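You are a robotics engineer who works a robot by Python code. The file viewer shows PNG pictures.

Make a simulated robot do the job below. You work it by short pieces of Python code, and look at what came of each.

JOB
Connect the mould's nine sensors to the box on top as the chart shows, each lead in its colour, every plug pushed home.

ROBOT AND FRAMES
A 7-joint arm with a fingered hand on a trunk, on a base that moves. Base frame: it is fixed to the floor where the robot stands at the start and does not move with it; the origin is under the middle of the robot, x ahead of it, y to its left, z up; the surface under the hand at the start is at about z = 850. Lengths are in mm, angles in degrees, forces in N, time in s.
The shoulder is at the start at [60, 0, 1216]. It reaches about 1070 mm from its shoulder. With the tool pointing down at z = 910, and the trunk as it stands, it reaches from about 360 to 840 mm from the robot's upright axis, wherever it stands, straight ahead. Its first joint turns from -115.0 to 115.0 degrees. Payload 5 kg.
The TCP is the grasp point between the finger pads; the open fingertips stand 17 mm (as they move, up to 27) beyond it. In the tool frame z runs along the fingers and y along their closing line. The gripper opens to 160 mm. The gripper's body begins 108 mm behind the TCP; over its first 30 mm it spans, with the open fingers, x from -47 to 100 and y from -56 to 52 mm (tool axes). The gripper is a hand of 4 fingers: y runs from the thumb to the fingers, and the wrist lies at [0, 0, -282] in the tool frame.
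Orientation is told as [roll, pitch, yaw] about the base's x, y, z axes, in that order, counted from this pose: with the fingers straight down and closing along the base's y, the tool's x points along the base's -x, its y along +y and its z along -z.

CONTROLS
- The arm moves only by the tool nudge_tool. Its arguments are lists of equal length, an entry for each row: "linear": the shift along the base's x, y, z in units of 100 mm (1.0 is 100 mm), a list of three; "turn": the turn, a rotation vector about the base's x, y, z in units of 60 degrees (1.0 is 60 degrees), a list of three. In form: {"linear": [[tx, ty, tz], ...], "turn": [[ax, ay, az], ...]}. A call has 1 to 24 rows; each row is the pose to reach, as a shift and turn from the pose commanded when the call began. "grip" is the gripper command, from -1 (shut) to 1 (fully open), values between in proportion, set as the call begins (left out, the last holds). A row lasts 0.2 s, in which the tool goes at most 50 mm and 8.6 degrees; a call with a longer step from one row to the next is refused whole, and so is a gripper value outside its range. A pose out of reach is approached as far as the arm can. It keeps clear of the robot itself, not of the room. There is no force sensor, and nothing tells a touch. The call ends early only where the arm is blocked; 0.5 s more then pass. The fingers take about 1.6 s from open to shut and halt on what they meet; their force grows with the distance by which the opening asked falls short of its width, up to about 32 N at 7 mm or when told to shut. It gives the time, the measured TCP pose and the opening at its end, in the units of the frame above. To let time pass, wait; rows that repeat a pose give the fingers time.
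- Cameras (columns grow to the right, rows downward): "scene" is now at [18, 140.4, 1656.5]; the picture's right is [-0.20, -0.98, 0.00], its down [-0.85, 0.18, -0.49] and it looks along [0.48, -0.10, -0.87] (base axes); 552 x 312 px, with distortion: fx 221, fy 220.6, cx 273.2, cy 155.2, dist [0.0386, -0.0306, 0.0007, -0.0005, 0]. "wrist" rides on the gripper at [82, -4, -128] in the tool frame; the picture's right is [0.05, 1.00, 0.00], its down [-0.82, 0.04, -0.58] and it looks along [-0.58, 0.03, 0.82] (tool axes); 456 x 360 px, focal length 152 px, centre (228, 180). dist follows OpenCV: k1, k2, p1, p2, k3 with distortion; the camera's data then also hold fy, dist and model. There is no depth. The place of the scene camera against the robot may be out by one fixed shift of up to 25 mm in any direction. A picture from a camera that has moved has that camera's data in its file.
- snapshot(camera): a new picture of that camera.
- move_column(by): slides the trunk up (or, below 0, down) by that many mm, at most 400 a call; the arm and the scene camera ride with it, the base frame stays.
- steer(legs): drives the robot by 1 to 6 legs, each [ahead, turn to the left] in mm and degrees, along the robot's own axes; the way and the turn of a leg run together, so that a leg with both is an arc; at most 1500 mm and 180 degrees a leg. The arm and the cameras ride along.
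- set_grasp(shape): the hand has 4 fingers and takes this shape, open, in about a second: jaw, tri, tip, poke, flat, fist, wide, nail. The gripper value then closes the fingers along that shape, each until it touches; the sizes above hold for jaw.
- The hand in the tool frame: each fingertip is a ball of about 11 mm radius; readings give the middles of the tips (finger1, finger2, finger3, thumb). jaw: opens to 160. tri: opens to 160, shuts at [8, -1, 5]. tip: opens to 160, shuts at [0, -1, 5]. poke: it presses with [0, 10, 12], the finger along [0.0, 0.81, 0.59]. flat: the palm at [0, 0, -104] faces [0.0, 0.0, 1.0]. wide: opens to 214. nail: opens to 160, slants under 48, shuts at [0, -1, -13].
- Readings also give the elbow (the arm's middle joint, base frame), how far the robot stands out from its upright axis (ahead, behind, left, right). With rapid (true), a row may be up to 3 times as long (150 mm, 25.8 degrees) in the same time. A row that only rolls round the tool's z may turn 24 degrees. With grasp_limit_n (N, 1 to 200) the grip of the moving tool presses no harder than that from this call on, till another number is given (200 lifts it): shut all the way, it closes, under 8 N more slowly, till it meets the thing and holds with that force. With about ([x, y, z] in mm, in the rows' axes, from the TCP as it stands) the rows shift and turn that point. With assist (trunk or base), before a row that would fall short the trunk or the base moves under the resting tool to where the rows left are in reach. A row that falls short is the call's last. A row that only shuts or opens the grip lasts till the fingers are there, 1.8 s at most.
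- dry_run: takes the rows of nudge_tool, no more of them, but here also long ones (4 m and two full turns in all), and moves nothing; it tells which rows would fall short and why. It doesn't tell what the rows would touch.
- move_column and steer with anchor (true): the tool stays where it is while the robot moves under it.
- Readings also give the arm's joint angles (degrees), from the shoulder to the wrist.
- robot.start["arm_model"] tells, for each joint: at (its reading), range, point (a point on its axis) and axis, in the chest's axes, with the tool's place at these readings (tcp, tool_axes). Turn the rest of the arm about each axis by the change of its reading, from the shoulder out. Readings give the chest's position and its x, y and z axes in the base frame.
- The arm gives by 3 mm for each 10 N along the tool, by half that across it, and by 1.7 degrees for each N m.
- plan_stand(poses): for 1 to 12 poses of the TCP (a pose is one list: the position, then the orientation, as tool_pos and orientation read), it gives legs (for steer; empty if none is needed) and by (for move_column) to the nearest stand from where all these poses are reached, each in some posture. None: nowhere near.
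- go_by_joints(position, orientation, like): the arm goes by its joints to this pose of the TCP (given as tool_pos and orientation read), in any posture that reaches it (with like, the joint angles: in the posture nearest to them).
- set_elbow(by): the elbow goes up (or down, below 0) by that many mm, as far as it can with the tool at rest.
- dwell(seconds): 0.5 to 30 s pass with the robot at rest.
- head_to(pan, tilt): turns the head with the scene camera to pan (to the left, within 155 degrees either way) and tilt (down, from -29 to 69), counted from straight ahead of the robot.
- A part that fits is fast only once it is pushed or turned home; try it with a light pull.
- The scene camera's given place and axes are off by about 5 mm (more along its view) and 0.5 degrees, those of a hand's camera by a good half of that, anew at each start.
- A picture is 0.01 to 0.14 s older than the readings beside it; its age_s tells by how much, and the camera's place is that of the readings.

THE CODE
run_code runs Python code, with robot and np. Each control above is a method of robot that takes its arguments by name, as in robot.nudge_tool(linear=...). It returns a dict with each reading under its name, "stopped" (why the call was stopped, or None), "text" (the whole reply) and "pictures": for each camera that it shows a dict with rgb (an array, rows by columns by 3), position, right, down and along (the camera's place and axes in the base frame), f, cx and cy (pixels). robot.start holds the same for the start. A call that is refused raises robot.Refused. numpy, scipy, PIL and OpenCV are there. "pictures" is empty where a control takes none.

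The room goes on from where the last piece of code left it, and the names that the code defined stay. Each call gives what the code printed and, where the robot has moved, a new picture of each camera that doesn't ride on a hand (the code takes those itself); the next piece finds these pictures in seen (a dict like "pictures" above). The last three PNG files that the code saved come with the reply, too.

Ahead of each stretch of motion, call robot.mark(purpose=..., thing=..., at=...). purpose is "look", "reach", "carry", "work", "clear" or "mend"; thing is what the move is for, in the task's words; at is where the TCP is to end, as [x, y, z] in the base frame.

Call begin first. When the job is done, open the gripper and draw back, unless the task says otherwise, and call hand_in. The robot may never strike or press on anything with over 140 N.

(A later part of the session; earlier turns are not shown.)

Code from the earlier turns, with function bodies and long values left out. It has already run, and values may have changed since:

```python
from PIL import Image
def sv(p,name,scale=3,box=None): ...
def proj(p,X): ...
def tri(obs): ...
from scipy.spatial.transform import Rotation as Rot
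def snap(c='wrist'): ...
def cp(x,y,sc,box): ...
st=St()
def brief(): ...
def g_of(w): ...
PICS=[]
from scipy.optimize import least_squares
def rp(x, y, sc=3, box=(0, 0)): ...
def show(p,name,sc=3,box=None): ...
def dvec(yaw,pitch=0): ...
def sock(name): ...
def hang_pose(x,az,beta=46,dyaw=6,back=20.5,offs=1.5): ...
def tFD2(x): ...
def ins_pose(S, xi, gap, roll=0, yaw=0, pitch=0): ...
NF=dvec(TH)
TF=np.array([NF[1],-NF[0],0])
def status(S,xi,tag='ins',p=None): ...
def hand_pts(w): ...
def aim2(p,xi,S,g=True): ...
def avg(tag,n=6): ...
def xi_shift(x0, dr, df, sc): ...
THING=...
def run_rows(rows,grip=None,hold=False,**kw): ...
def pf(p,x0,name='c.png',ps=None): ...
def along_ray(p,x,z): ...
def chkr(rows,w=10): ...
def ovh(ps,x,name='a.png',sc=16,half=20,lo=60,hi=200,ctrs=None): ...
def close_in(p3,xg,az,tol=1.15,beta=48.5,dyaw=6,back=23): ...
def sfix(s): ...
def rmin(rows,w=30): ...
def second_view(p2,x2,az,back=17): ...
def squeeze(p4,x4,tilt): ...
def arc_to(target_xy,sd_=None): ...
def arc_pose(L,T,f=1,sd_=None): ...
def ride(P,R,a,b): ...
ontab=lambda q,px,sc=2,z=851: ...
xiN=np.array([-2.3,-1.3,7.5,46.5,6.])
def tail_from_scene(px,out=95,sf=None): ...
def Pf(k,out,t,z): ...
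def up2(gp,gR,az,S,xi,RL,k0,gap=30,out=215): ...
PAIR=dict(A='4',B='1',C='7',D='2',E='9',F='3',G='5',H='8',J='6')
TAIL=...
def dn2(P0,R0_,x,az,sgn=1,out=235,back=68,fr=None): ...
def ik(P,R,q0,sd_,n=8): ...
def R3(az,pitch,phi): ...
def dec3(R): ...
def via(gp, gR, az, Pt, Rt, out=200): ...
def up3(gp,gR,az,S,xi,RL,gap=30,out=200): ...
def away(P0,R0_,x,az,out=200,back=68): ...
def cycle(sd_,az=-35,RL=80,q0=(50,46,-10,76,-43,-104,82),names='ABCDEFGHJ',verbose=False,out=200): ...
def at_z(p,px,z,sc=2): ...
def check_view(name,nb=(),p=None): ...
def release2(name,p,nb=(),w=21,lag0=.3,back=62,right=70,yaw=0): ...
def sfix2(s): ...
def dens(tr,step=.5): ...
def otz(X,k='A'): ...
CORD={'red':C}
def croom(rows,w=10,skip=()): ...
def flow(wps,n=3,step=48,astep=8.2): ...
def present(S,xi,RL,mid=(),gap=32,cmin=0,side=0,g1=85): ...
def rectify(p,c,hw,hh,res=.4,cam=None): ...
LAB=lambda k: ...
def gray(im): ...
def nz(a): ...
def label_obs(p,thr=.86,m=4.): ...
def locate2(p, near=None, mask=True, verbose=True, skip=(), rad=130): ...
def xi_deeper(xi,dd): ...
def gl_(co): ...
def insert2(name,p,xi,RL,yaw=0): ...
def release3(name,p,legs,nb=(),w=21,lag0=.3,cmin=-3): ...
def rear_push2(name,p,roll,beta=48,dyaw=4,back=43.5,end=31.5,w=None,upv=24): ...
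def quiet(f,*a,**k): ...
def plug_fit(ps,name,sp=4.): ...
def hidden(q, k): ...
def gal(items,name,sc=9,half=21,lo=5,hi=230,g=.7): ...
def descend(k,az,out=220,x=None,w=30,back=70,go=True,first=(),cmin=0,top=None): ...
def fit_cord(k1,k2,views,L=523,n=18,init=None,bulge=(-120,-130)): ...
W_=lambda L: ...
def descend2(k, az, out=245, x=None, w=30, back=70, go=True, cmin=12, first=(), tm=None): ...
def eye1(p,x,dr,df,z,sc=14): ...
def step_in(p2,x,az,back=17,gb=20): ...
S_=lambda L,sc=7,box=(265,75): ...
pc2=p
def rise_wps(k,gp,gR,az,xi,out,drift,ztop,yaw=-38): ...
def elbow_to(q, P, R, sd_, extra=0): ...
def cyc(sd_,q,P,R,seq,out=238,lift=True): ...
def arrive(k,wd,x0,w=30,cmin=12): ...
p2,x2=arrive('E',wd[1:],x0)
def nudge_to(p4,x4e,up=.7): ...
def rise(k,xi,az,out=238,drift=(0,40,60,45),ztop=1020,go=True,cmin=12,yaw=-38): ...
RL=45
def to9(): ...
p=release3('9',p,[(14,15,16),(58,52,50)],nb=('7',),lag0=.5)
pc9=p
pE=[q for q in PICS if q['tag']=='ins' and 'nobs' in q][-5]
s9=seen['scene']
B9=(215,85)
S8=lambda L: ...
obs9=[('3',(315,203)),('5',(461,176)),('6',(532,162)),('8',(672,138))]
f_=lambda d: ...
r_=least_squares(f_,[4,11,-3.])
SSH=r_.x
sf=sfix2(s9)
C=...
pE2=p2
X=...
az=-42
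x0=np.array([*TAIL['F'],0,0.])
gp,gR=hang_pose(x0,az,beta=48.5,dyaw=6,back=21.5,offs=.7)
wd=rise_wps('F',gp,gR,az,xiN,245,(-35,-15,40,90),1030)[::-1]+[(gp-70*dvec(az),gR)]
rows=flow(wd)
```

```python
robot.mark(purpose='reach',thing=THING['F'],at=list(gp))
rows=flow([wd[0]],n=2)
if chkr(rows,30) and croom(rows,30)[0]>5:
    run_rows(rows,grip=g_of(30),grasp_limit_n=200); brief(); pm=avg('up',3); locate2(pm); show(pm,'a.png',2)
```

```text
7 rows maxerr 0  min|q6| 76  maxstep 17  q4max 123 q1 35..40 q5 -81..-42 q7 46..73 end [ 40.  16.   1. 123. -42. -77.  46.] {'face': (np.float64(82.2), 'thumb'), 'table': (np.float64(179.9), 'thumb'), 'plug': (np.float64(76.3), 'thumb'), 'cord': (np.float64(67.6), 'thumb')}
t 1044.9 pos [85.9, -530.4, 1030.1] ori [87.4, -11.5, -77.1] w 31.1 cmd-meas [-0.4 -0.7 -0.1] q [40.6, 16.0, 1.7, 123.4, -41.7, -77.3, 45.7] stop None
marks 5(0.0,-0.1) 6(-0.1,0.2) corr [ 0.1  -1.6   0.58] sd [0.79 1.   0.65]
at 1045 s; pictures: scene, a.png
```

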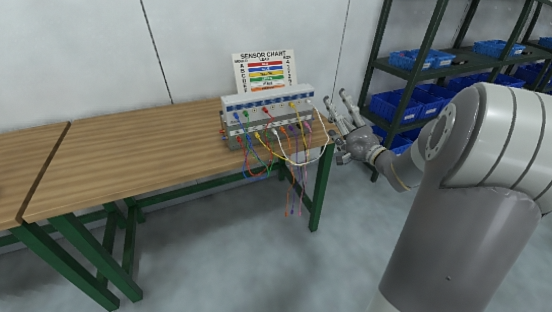

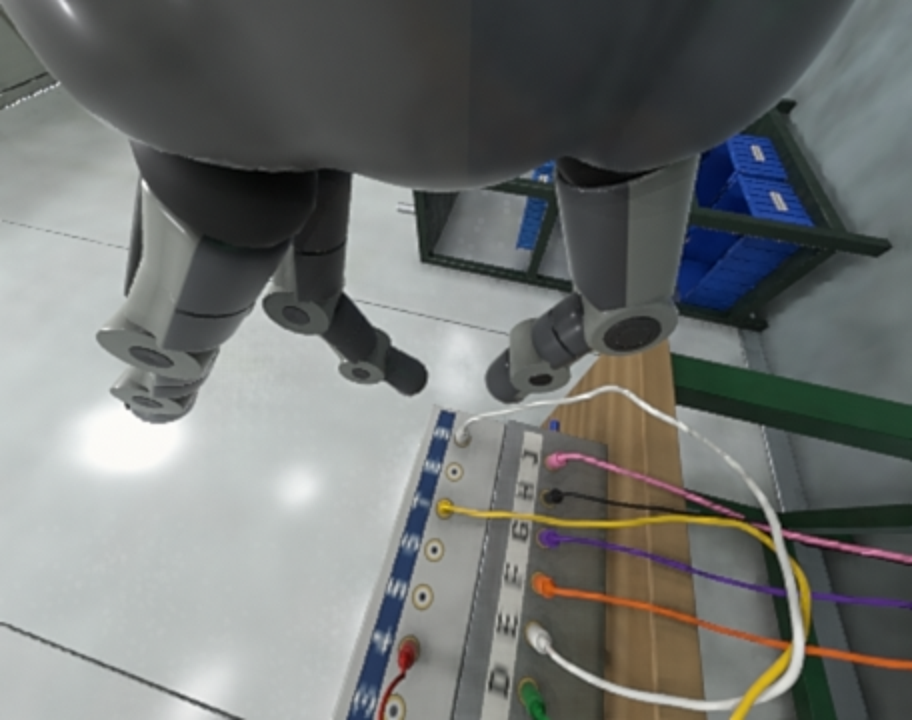

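```python
def resamp(C,n=18): return C[np.linspace(0,len(C)-1,n).astype(int)]
Xw,C=fit_cord('9','E',[(sf,S8([(778,158),(815,205),(850,285),(880,365),(905,425),(895,470),(865,535),(820,588),(750,620),(680,636),(630,632),(580,592),(540,525),(512,450),(495,400)]),True),(pm['cam'],W_([(466,422),(490,412),(550,401),(610,389),(660,412),(720,452),(765,505),(788,570),(798,640),(785,685),(740,703),(660,700),(590,680),(550,655)]),True)],init=resamp(CORD['white'])); print(otz(Xw).T); CORD['white']=C
u_=np.linspace(0,1,18); Xi=resamp(CORD['yellow']); o_=sf['position']; Xi=Xi+(Xi-o_)/np.linalg.norm(Xi-o_,axis=1)[:,None]*(70*np.exp(-((u_-.5)/.16)**2))[:,None]
X,C=fit_cord('7','C',[(sf,S8([(637,185),(665,250),(695,350),(720,450),(745,540),(750,590),(725,628),(680,640),(620,618),(540,582),(470,545),(410,492),(358,432)]),True),(pm['cam'],W_([(455,511),(520,518),(600,523),(690,519),(750,528),(790,562),(806,605),(795,650),(760,688),(735,717)]),False)],init=Xi); print(otz(X).T); CORD['yellow']=C
wd=rise_wps('F',gp,gR,az,xiN,240,(-35,-15,40,90),1030)[::-1]+[(gp-70*dvec(az),gR)]
p2,x2=arrive('F',wd[1:],x0,cmin=25)
```

```text
rms 0.4
[[  39.   67.   92.  113.  132.  150.  161.  167.  172.  171.  165.  156.  145.  127.  109.   90.   67.   39.]
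 [ 320.  327.  329.  332.  336.  345.  340.  325.  307.  283.  255.  225.  197.  178.  167.  160.  157.  160.]
 [1024. 1014.  997.  975.  952.  928.  901.  876.  851.  832.  821.  815.  818.  835.  858.  881.  901.  914.]]
rms 0.24
[[  39.   67.   91.  107.  119.  125.  129.  131.  138.  144.  148.  142.  128.  111.   94.   77.   58.   39.]
 [ 240.  238.  239.  242.  246.  253.  262.  271.  274.  254.  224.  198.  175.  151.  129.  110.   95.   80.]
 [1024. 1012.  992.  966.  938.  909.  879.  849.  818.  798.  806.  822.  835.  846.  859.  876.  895.  914.]]
21 rows maxerr 0  min|q6| 77  maxstep 12  q4max 141 q1 24..40 q5 -39..70 q7 26..62 end [ 24.  97.  47.  78.  68. -77.  51.] {'face': (np.float64(85.0), 'thumbP'), 'table': (np.float64(139.2), 'f2'), 'plug': (np.float64(191.8), 'f2'), 'cord': (np.float64(144.2), 'f2')}
(62.9, 'white', 'thumb')
t 1049.6 pos [171.3, -386.1, 396.5] ori [8.3, 41.3, 143.5] w 30.8 cmd-meas [1.43 3.04 2.14] q [24.1, 98.0, 47.4, 77.6, 67.0, -77.8, 51.3] stop None
motion 0.02
F [ 229.23 -434.26  377.31    0.06   -1.7 ] 5.4
at 1050 s; pictures: scene, c.png, b.png, a.png
```

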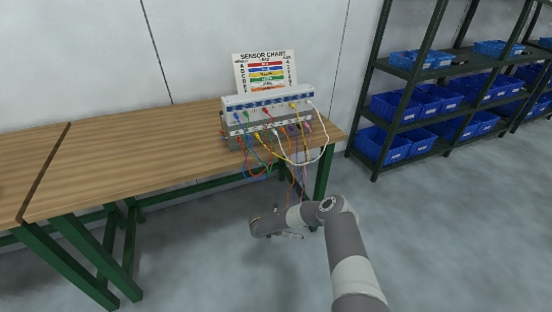

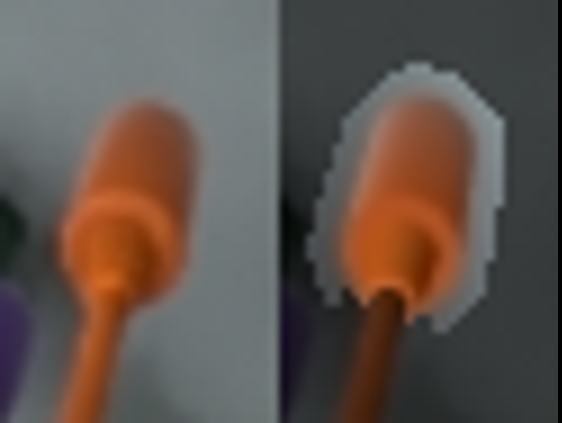

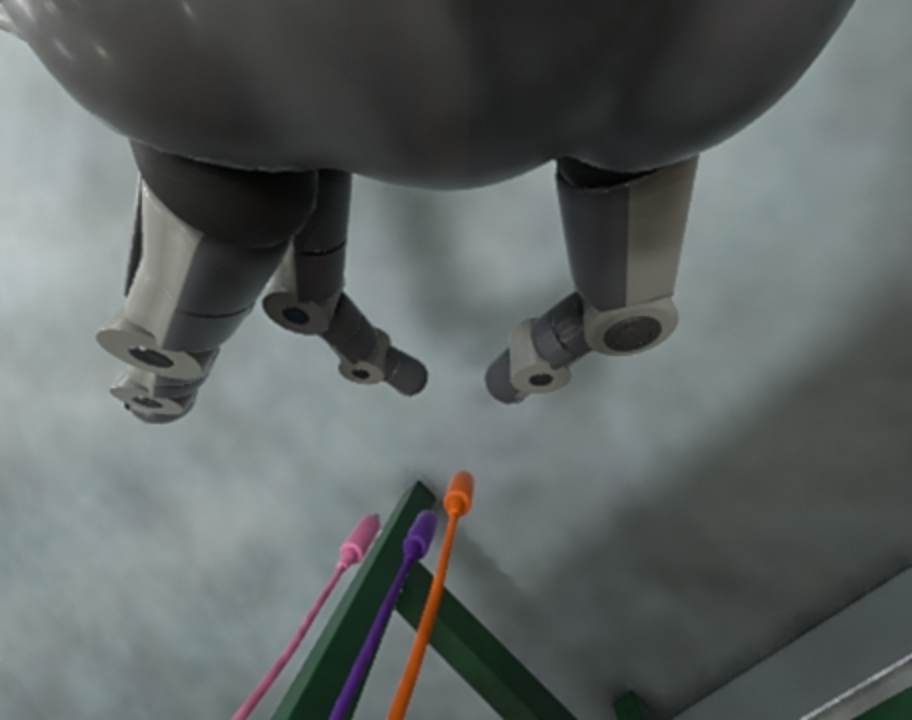

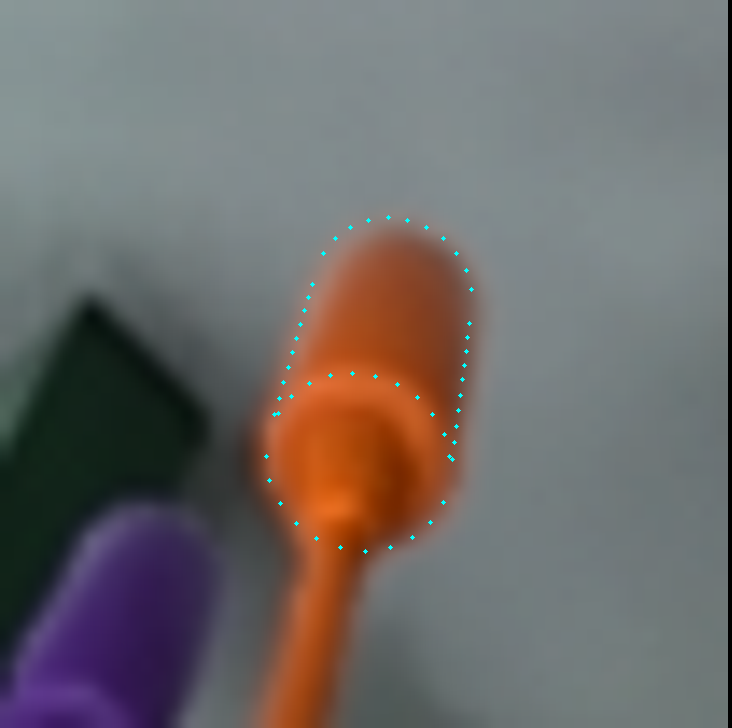

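```python
xe=eye1(p2,x2,(1,0),(7,6),383); print(xe)
p3,x3=step_in(p2,xe,az,gb=22); brief(); print(pf(p3,xe,ps=[p2,p3]),pf(p3,xe,ps=[pE2,p2,p3])); ovh([pE2,p2,p3],xe,lo=10,hi=210)
```

```text
[ 227.62 -431.52  383.      2.27   -2.29]
view3 [ 228.47 -432.93  376.89    1.86   -0.8 ] 5.4
t 1050.9 pos [212.3, -414.6, 395.7] ori [8.6, 44.0, 143.7] w 30.8 cmd-meas [ 0.46 -0.14  1.64] q [22.1, 99.5, 46.6, 68.3, 65.2, -72.9, 46.4] stop None
(array([ 227.97, -432.23,  381.34,    2.08,   -2.58]), np.float64(5.508950399838392)) (array([ 226.82, -431.47,  383.66,    1.03,   -2.39]), np.float64(7.429550926484182))
at 1051 s; pictures: scene, c.png, a.png
```

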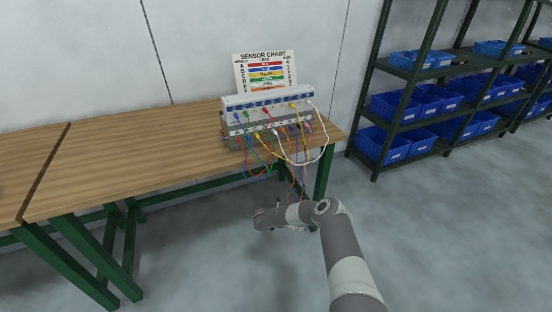

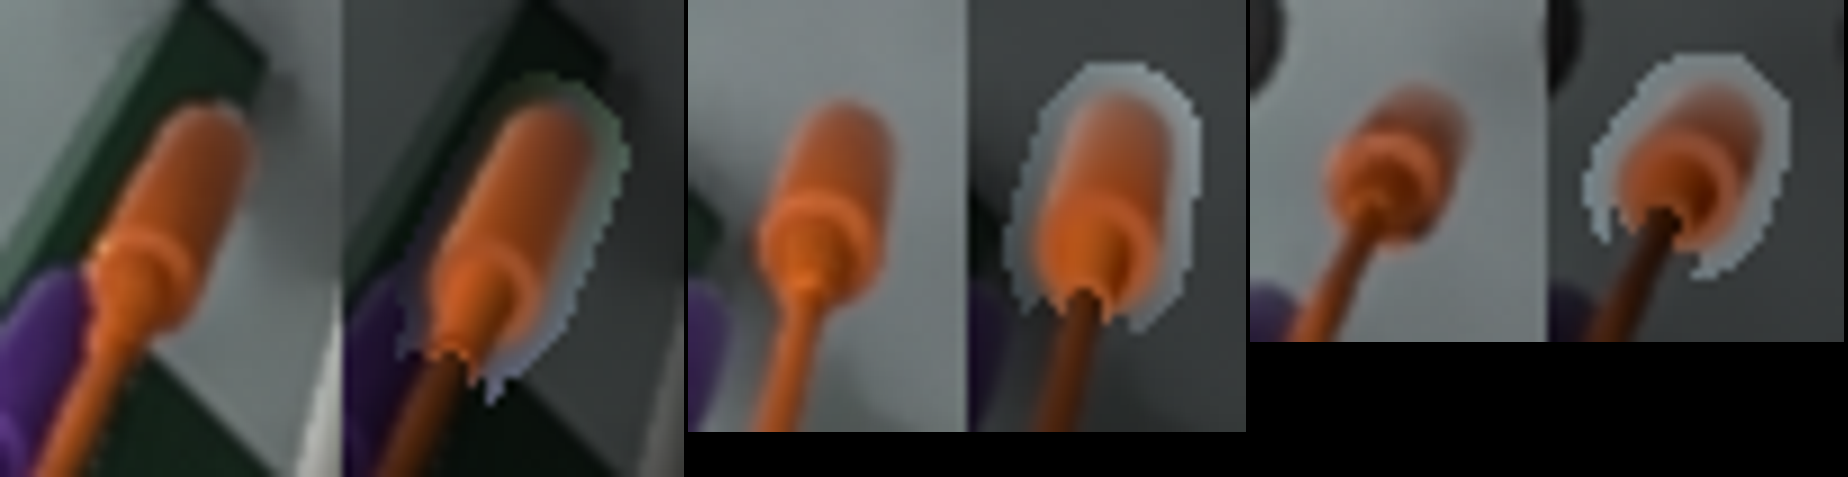

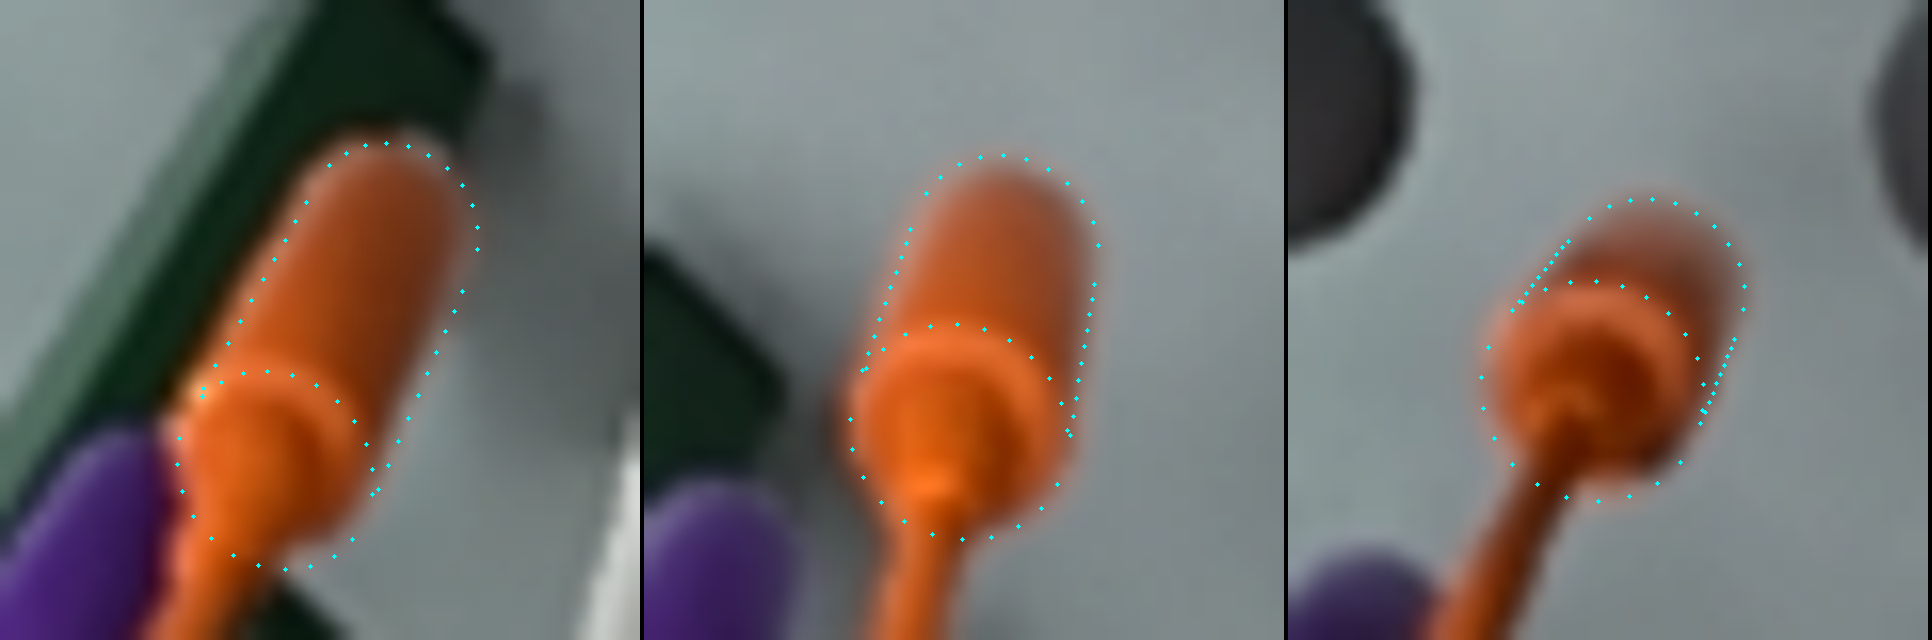

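```python
xg=along_ray(p3,np.r_[x3[:3],2.1,-2.2],383); print(xg)
p5,x4,xi=close_in(p3,xg,az,back=21.5)
```

```text
[ 227.57 -430.98  383.      2.1    -2.2 ]
[ 227.78 -430.83  383.      0.32   -1.19] {'back': 22.0, 'pinch_left': -0.1, 'pinch_up': 0.2, 'beta': 46.7, 'dyaw': 5.5}
t 1053.6 pos [224.3, -428.7, 395.5] ori [8.6, 44.1, 143.6] w 12.4 cmd-meas [0.1  0.06 0.31] q [21.9, 100.0, 46.5, 64.9, 65.1, -70.2, 43.5] stop None
[[29.7, 112.3, -5.8], [0.6, 14.2, 5.0], [-30.0, 112.5, -4.9], [-0.4, -16.8, 2.8]] apart 31.0
[-1.36 -1.45  7.02 47.65  5.76]
at 1054 s; pictures: scene, c.png, a.png
```

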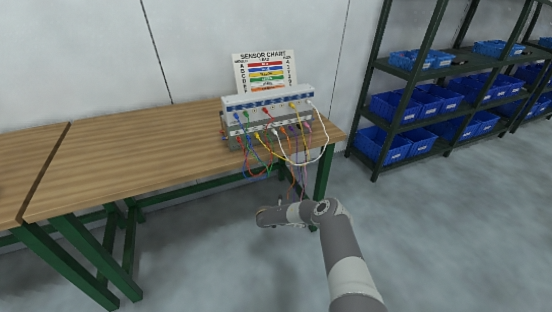

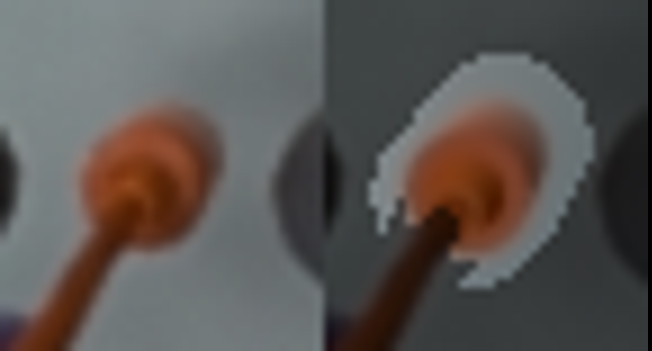

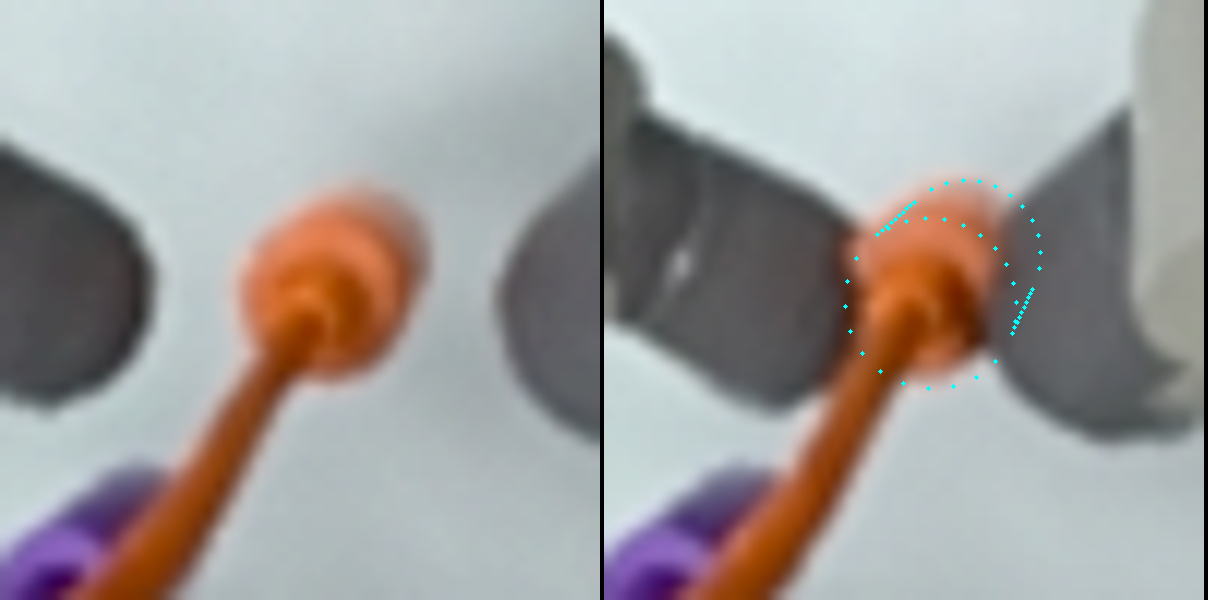

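```python
xi=xi_shift(xi,(-8,-12),(-8,-3),12); print(xi)
def rise_wps2(k,gp,gR,xi,out=238,drift=(-15,15,30,20),ztop=1020,yaw=-38):
    Rh=ins_pose(sock(k),xi,90,80,yaw=yaw)[1]; a,b=dec3(gR),dec3(Rh); t0=(gp-sock(k))@TF; o0=(sock(k)-gp)@NF
    O=lambda sa,sp,sr:R3(a[0]+(b[0]-a[0])*sa,a[1]+(b[1]-a[1])*sp,a[2]+(b[2]-a[2])*sr); z0=gp[2]
    return [(Pf(k,o0+38,t0-30,z0+12),O(0,.12,0)),(Pf(k,200,t0-45,z0+48),O(.08,.55,.05)),(Pf(k,out,drift[0],z0+170),O(.32,.9,.3)),(Pf(k,out,drift[1],(z0+170+880)/2),O(.55,1,.62)),(Pf(k,out,drift[2],880),O(.82,1,.9)),(Pf(k,out-12,drift[3],ztop),Rh)]
def rise2(k,xi,cmin=12,go=True,**kw):
    rows=flow(rise_wps2(k,st.cp,st.cR,xi,**kw),n=2,step=46); ok=chkr(rows); c=croom(rows); print(c)
    E_=Pf(k,86,0,850); F,d=tFD2(xi); L0=np.linalg.norm(st.cp+st.cR@(F-39*d)-E_)
    print('slack',[int(L0-np.linalg.norm(P+R@(F-39*d)-E_)) for P,R in rows[:14]],'via camera',[int(L0-135-np.linalg.norm(P+R@[82,-4,-128]-E_)) for P,R in rows[:14]])
    if not(ok and go and c[0]>cmin and len(rows)<=24): return None
    robot.mark(purpose='carry',thing=THING[k],at=list(ins_pose(sock(PAIR[k]),xi,.6,RL)[0]))
    run_rows(rows,hold=True); brief(); p=avg('up',3); show(p,'a.png',2); return p
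RL=85; S=sock('3'); p=rise2('F',xi,go=False)
```

```text
[-1.99 -0.7   6.55 49.17  5.58]
20 rows maxerr 0  min|q6| 76  maxstep 12  q4max 139 q1 3..24 q5 -27..64 q7 41..84 end [  3.  13. -29. 133. -27. -79.  42.] {'face': (np.float64(62.9), 'thumbP'), 'table': (np.float64(137.2), 'f2'), 'plug': (np.float64(181.9), 'f2'), 'cord': (np.float64(137.0), 'thumb')}
(61.9, 'white', 'f2')
slack [5, 14, 22, 32, 50, 75, 98, 121, 148, 178, 207, 232, 255, 272] via camera [-1, -6, -18, -31, -33, -26, -22, -18, -8, 4, 16, 26, 32, 35]
at 1054 s; pictures: none, as the robot has not moved
```

```python
p=rise2('F',xi)
```

```text
20 rows maxerr 0  min|q6| 76  maxstep 12  q4max 139 q1 3..24 q5 -27..64 q7 41..84 end [  3.  13. -29. 133. -27. -79.  42.] {'face': (np.float64(62.9), 'thumbP'), 'table': (np.float64(137.2), 'f2'), 'plug': (np.float64(181.9), 'f2'), 'cord': (np.float64(137.0), 'thumb')}
(61.9, 'white', 'f2')
slack [5, 14, 22, 32, 50, 75, 98, 121, 148, 178, 207, 232, 255, 272] via camera [-1, -6, -18, -31, -33, -26, -22, -18, -8, 4, 16, 26, 32, 35]
t 1058.2 pos [83.5, -463.7, 1021.9] ori [87.4, -11.1, -79.8] w 12.4 cmd-meas [ 0.58  2.94 -1.9 ] q [6.2, 12.1, -25.8, 132.6, -28.2, -78.0, 41.9] stop None
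at 1058 s; pictures: scene, a.png
```

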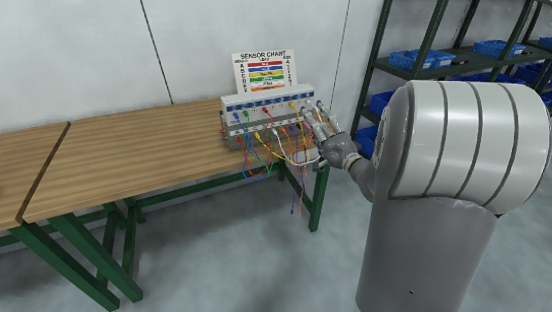

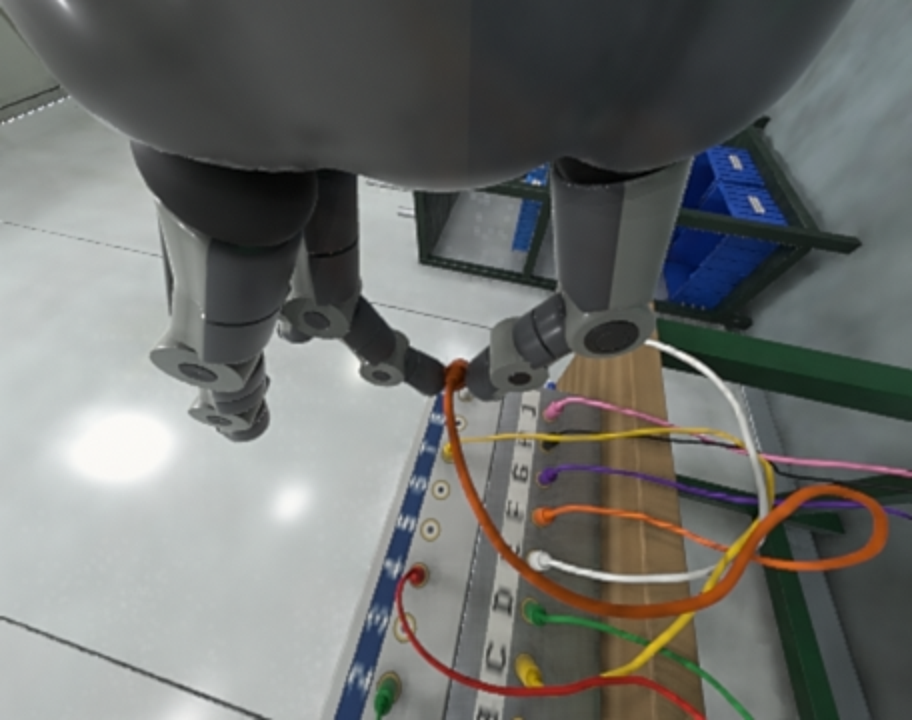

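```python
pm=p; locate2(pm)
X,C=fit_cord('4','A',[(sf,S8([(422,225),(448,250),(470,267),(440,290),(412,330),(403,400),(415,470),(447,530),(452,590),(430,650),(380,700),(320,722),(280,705),(255,630),(238,530),(208,460)]),True),(pm['cam'],W_([(404,580),(400,605),(415,645),(455,678),(520,692),(580,688),(630,678),(680,695),(700,717)]),False),(pc2['cam'],W_([(622,450),(655,472),(680,487),(660,510),(640,555),(637,610),(660,670),(692,717)]),False)],init=resamp(CORD['red'])); print(otz(X).T[:,:9]); CORD['red']=C
print(otz(resamp(CORD['green'])).T[:,:7])
def room2(P,R,w=10,ks=None):
    # clearance of the fingers from the neighbours' rigid parts (body and relief)
    H,nm_=hand_pts(w); X=P+H[:,:3]@R.T; out={}
    for k in ks:
        e=X-sock(k); a=-(e@NF); rad=np.hypot(e@TF,e[:,2]); d=np.minimum(np.hypot(np.maximum(0,a-28),np.maximum(0,rad-7.4)),np.hypot(np.maximum(0,a-41),np.maximum(0,rad-4.5)))-H[:,3]
        out[k]=(round(float(d.min()),1),nm_[d.argmin()])
    return out
for RL_ in (75,80,85,90,95,100):
    print(RL_,[room2(*ins_pose(S,xi,g,RL_),10,'24') for g in (-3,15,30)],room2(*ins_pose(S,xi,-2,RL_),21,'24'))
```

```text
marks 5(-0.1,-0.0) corr [ 0.04 -0.74  0.08] sd [0.8  0.68 0.53]
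rms 0.33
[[  39.   69.   96.  107.  110.  106.  105.  105.  107.]
 [ 120.  131.  122.   97.   87.   88.   93.  105.  112.]
 [1024. 1017. 1028. 1015.  985.  954.  924.  894.  864.]]
[[  39.   66.   89.  101.  111.  122.  135.]
 [  40.   30.   19.    9.   11.   21.   35.]
 [1024. 1014. 1001.  978.  951.  925.  903.]]
75 [{'2': (19.9, 'f2'), '4': (8.7, 'thumbK')}, {'2': (21.5, 'f2'), '4': (12.2, 'thumbK')}, {'2': (24.9, 'f2'), '4': (19.0, 'thumbK')}] {'2': (21.4, 'f2'), '4': (12.0, 'thumbK')}
80 [{'2': (21.2, 'f2'), '4': (11.6, 'thumbK')}, {'2': (22.8, 'f2'), '4': (15.0, 'thumbK')}, {'2': (26.2, 'f2'), '4': (21.3, 'thumbK')}] {'2': (23.2, 'f2'), '4': (15.1, 'thumbK')}
85 [{'2': (22.5, 'f2'), '4': (14.5, 'thumbK')}, {'2': (24.0, 'f2'), '4': (17.8, 'thumbK')}, {'2': (27.4, 'f2'), '4': (23.6, 'thumbK')}] {'2': (25.0, 'f2'), '4': (18.1, 'thumbK')}
90 [{'2': (23.7, 'f2'), '4': (17.3, 'thumbK')}, {'2': (25.2, 'f2'), '4': (20.6, 'thumbK')}, {'2': (28.6, 'f2'), '4': (26.0, 'thumbK')}] {'2': (26.7, 'f2'), '4': (21.1, 'thumbK')}
95 [{'2': (23.1, 'thumb'), '4': (20.0, 'thumbK')}, {'2': (24.4, 'thumb'), '4': (23.3, 'thumbK')}, {'2': (27.7, 'thumb'), '4': (28.4, 'thumbK')}] {'2': (25.4, 'thumb'), '4': (24.0, 'thumbK')}
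100 [{'2': (21.8, 'thumb'), '4': (20.6, 'f2K')}, {'2': (23.1, 'thumb'), '4': (24.4, 'f2K')}, {'2': (26.4, 'thumb'), '4': (28.3, 'f2')}] {'2': (23.6, 'thumb'), '4': (24.8, 'f2K')}
at 1058 s; pictures: none, as the robot has not moved
```

```python
RL=88; pa,R1=ins_pose(S,xi,135,RL); pb,_=ins_pose(S,xi,55,RL); pe,_=ins_pose(S,xi,28,RL)
w=[(Pf('3',205,30,1026),ins_pose(S,xi,90,86,yaw=-10)[1]),(pa-17*TF,R1,34),(pb-15*TF,R1,20),(pe,R1,12)]
rows=flow(w,n=3); print([croom([r_]) for r_ in rows[4:]])
if chkr(rows):
    run_rows(rows,hold=True); brief(); p=status(S,xi,p=avg('ins',3)); Image.fromarray(aim2(p,xi,S)).save('a.png'); show(p,'b.png',2); s=snap('scene'); sv(s,'c.png',7,(215,85,355,225))
```

```text
[(64.4, 'red', 'thumb'), (45.2, 'red', 'thumb'), (28.9, 'red', 'thumb'), (10.3, 'red', 'thumbK'), (-7.6, 'red', 'thumbK'), (-9.3, 'red', 'thumbM'), (-5.1, 'red', 'thumbM'), (4.4, 'red', 'thumbP'), (10.9, 'red', 'thumbP'), (14.3, 'red', 'thumbP')]
14 rows maxerr 0  min|q6| 81  maxstep 7  q4max 132 q1 7..10 q5 -39..-29 q7 44..74 end [  8.  39. -13.  92. -39. -98.  74.] {'face': (np.float64(40.0), 'thumb'), 'table': (np.float64(102.6), 'thumbP'), 'plug': (np.float64(29.0), 'thumb'), 'cord': (np.float64(-3.4), 'thumbP')}
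t 1061.3 pos [236.2, -304.3, 1024.4] ori [92.6, -5.2, -42.0] w 12.4 cmd-meas [1.97 0.28 0.18] q [7.5, 38.9, -14.1, 91.9, -38.2, -98.5, 74.5] stop None
marks L1(-0.1,-0.2) L2(-0.1,0.0) L5(0.2,-0.0) LA(-0.0,0.0) LC(-0.1,0.0) 5(0.0,0.0) 6(-0.4,-0.0) corr [ 0.55 -1.68 -0.32] sd [0.31 0.23 0.19]
{'gap': 29.2, 'tip_right': 1.36, 'tip_up': -0.44, 'yaw': 0.2, 'pitch': -0.2} lag n,t,z [ 1.1 -1.5  0.3] w 12.4 [0.6, 14.2, 5.0] [-0.4, -16.8, 2.8] dR [-0.18  0.18  0.19]
at 1061 s; pictures: scene, a.png, b.png, c.png
```

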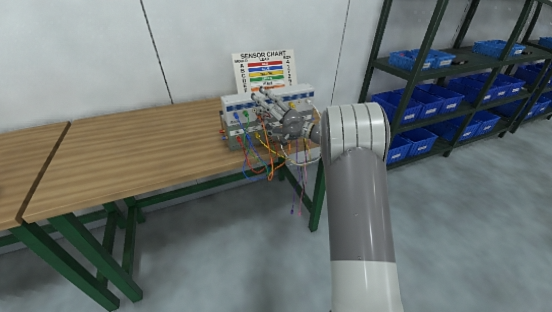

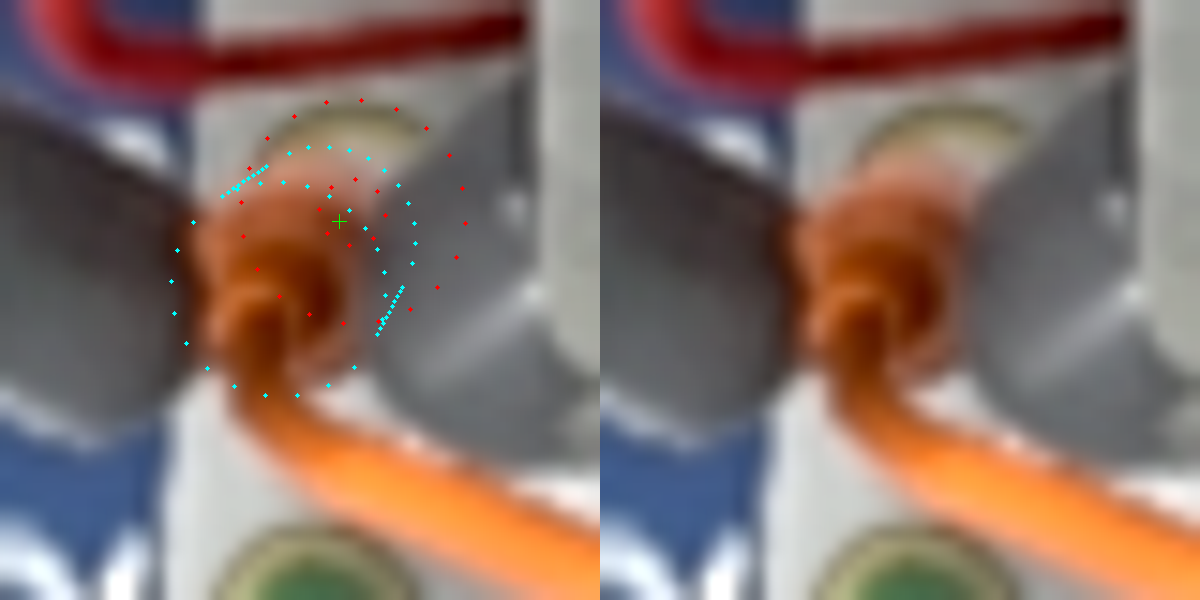

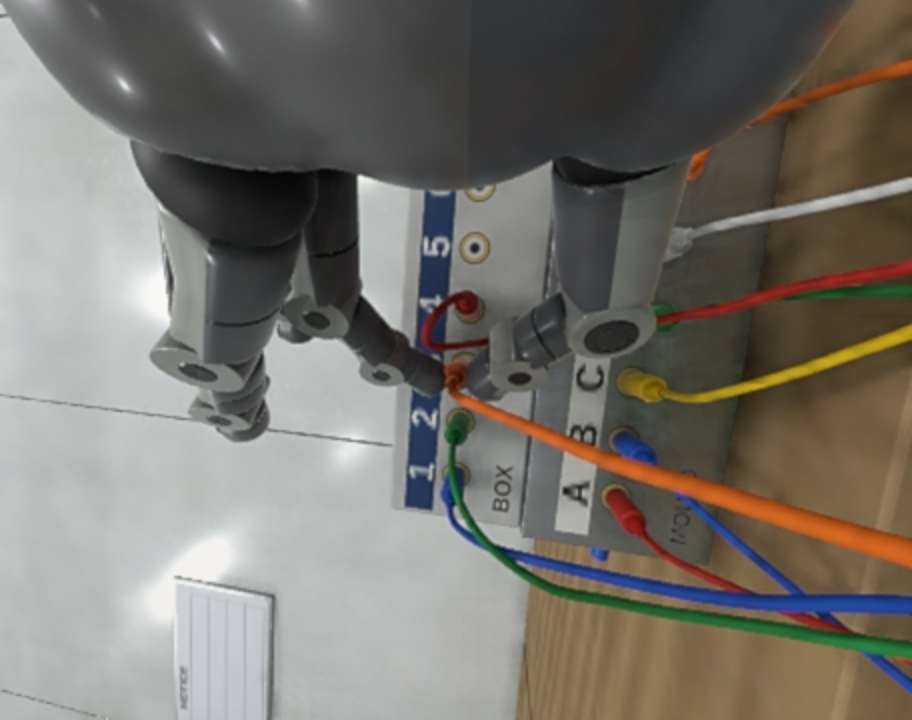

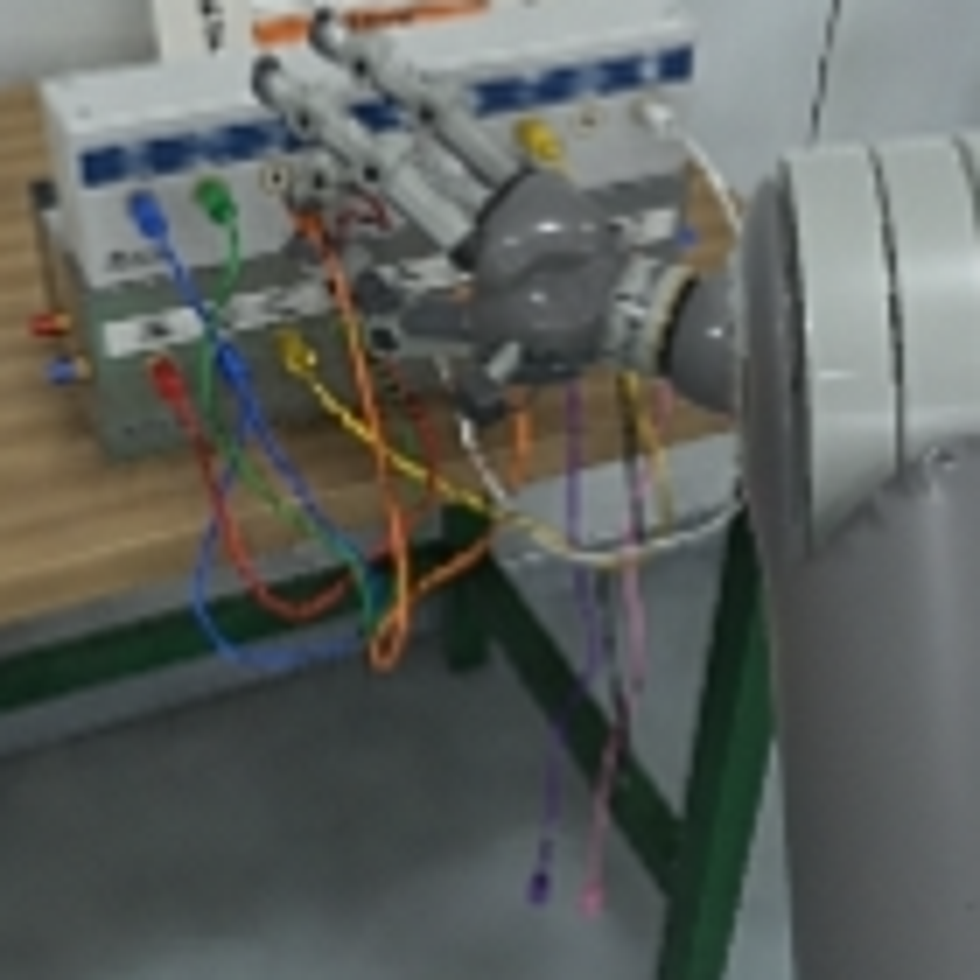

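```python
xi=xi_shift(xi,(0,0),(-6,0),15); print(xi)
p=insert2('3',p,xi,RL); brief(); show(p,'b.png',2)
```

```text
[-1.99 -0.56  6.57 49.22  4.59]
gap 17.4 tip [-0.1  0. ] lag 1.5 -1.2 0.5 f3 29.0 yaw -0.3 pitch 0.3 [0.6, 14.2, 5.0] [0.4, -15.7, 3.2]
gap 7.4 tip [0.1 0. ] lag 2.9 -1.2 0.7 f3 19.0 yaw -0.1 pitch 0.4 [0.6, 14.2, 5.0] [0.4, -15.7, 3.2]
gap 0.6 tip [0.4 0.1] lag 5.1 -1.7 1.0 f3 12.0 yaw -0.1 pitch 0.2 [0.6, 14.2, 5.0] [0.4, -15.7, 3.2]
gap -1.3 tip [0.4 0.1] lag 8.2 -2.0 1.4 f3 10.3 yaw 0.1 pitch 0.4 [0.6, 14.2, 5.0] [-0.9, -15.8, 2.2]
gap -1.6 tip [0.3 0. ] lag 10.4 -2.2 1.6 f3 10.1 yaw 0.1 pitch 0.4 [0.1, 15.5, 5.0] [-0.9, -15.8, 2.2]
t 1066.2 pos [268.3, -299.6, 1024.5] ori [92.6, -4.7, -42.3] w 13.2 cmd-meas [9.39 2.15 1.41] q [6.8, 42.3, -13.7, 85.6, -38.9, -95.2, 76.2] stop None
at 1066 s; pictures: scene, a.png, b.png
```

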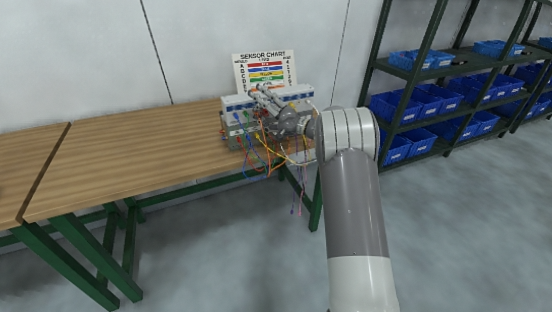

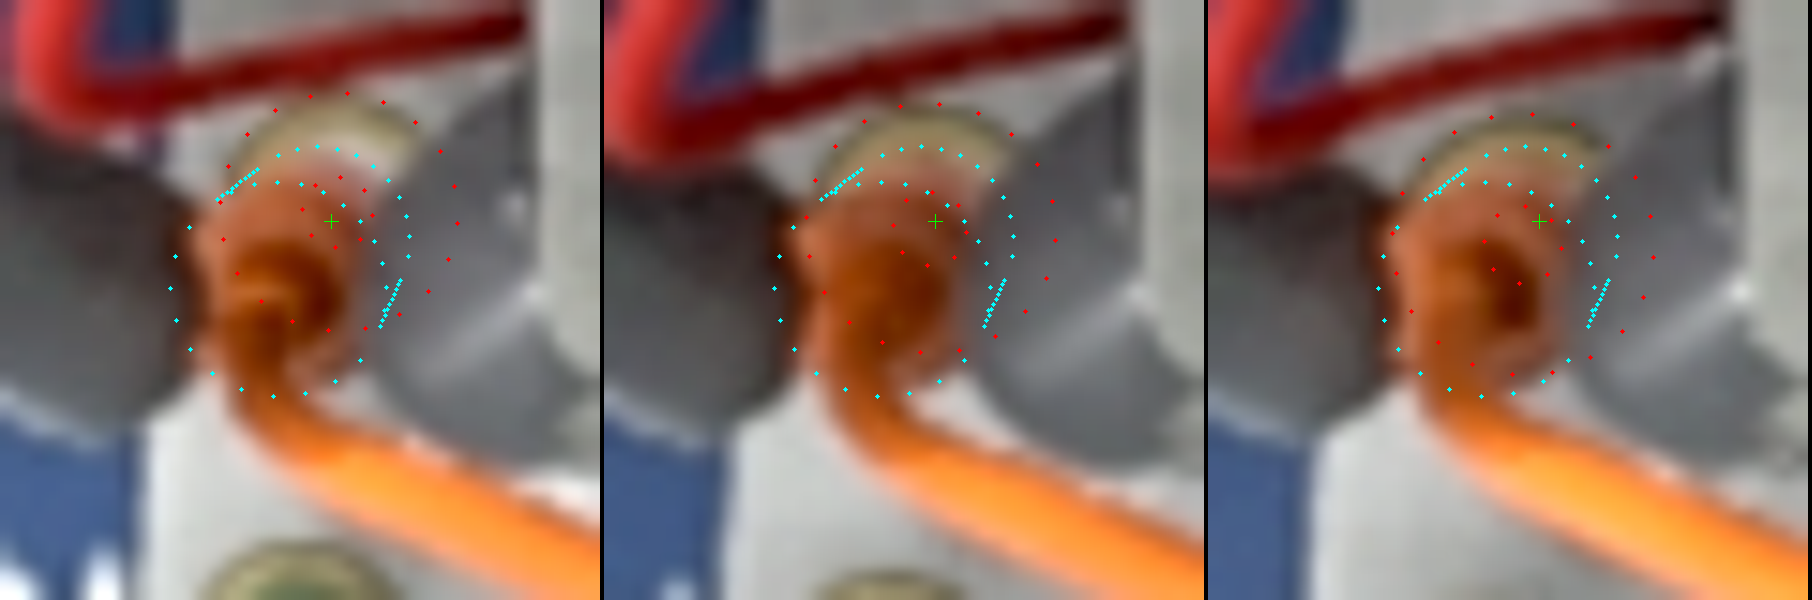

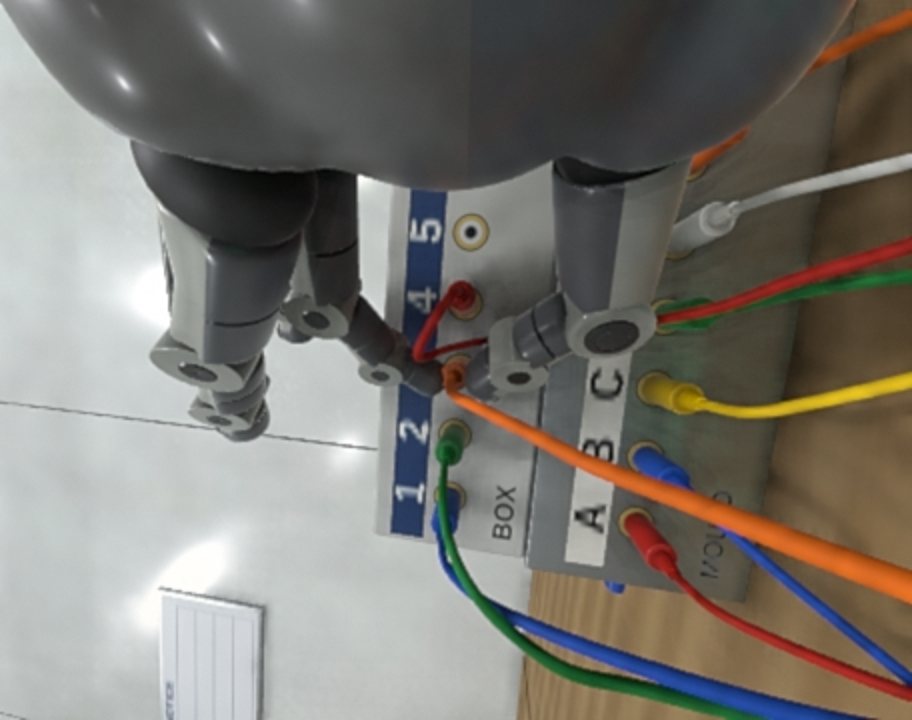

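```python
p=release3('3',p,[(34,17,0),(88,62,0)],nb=('2','4'),lag0=1.6,cmin=-40); pc3=p
```

```text
(5.2, 'red', 'thumb') {'face': (16.7, 'thumb'), 'table': (100.3, 'thumbP'), 'plug': (18.9, 'thumbK'), 'cord': (-9.2, 'thumbM')}
eased lag [ 2.3 -2.2  1.4] moved back 0.7
t 1069.8 pos [186.3, -371.2, 1023.0] ori [92.5, -4.7, -42.7] w 22.1 cmd-meas [2.65 0.63 2.91] q [14.9, 36.5, -14.4, 96.4, -39.6, -106.5, 77.5] stop None
marks L1(0.0,-0.1) L2(0.2,-0.0) L3(0.2,-0.1) L5(0.0,0.0) L6(0.0,0.1) L7(-0.0,0.0) LB(-0.9,0.1) LD(-0.0,-0.0) 5(-0.1,-0.0) 6(0.0,-0.0) 8(-0.0,0.0) corr [ 0.01 -2.02  0.11] sd [0.36 0.31 0.3 ]
3 gap,right,up,yaw,pitch [-1.97 -0.08  0.03 -0.06 -0.62] rms 9.9
2 gap,right,up,yaw,pitch [ 1.72 -0.08  0.01  2.29  1.44] rms 8.5
4 gap,right,up,yaw,pitch [-2.81  0.13 -0.01  1.31 -0.01] rms 8.1
at 1070 s; pictures: scene, a.png, b.png
```

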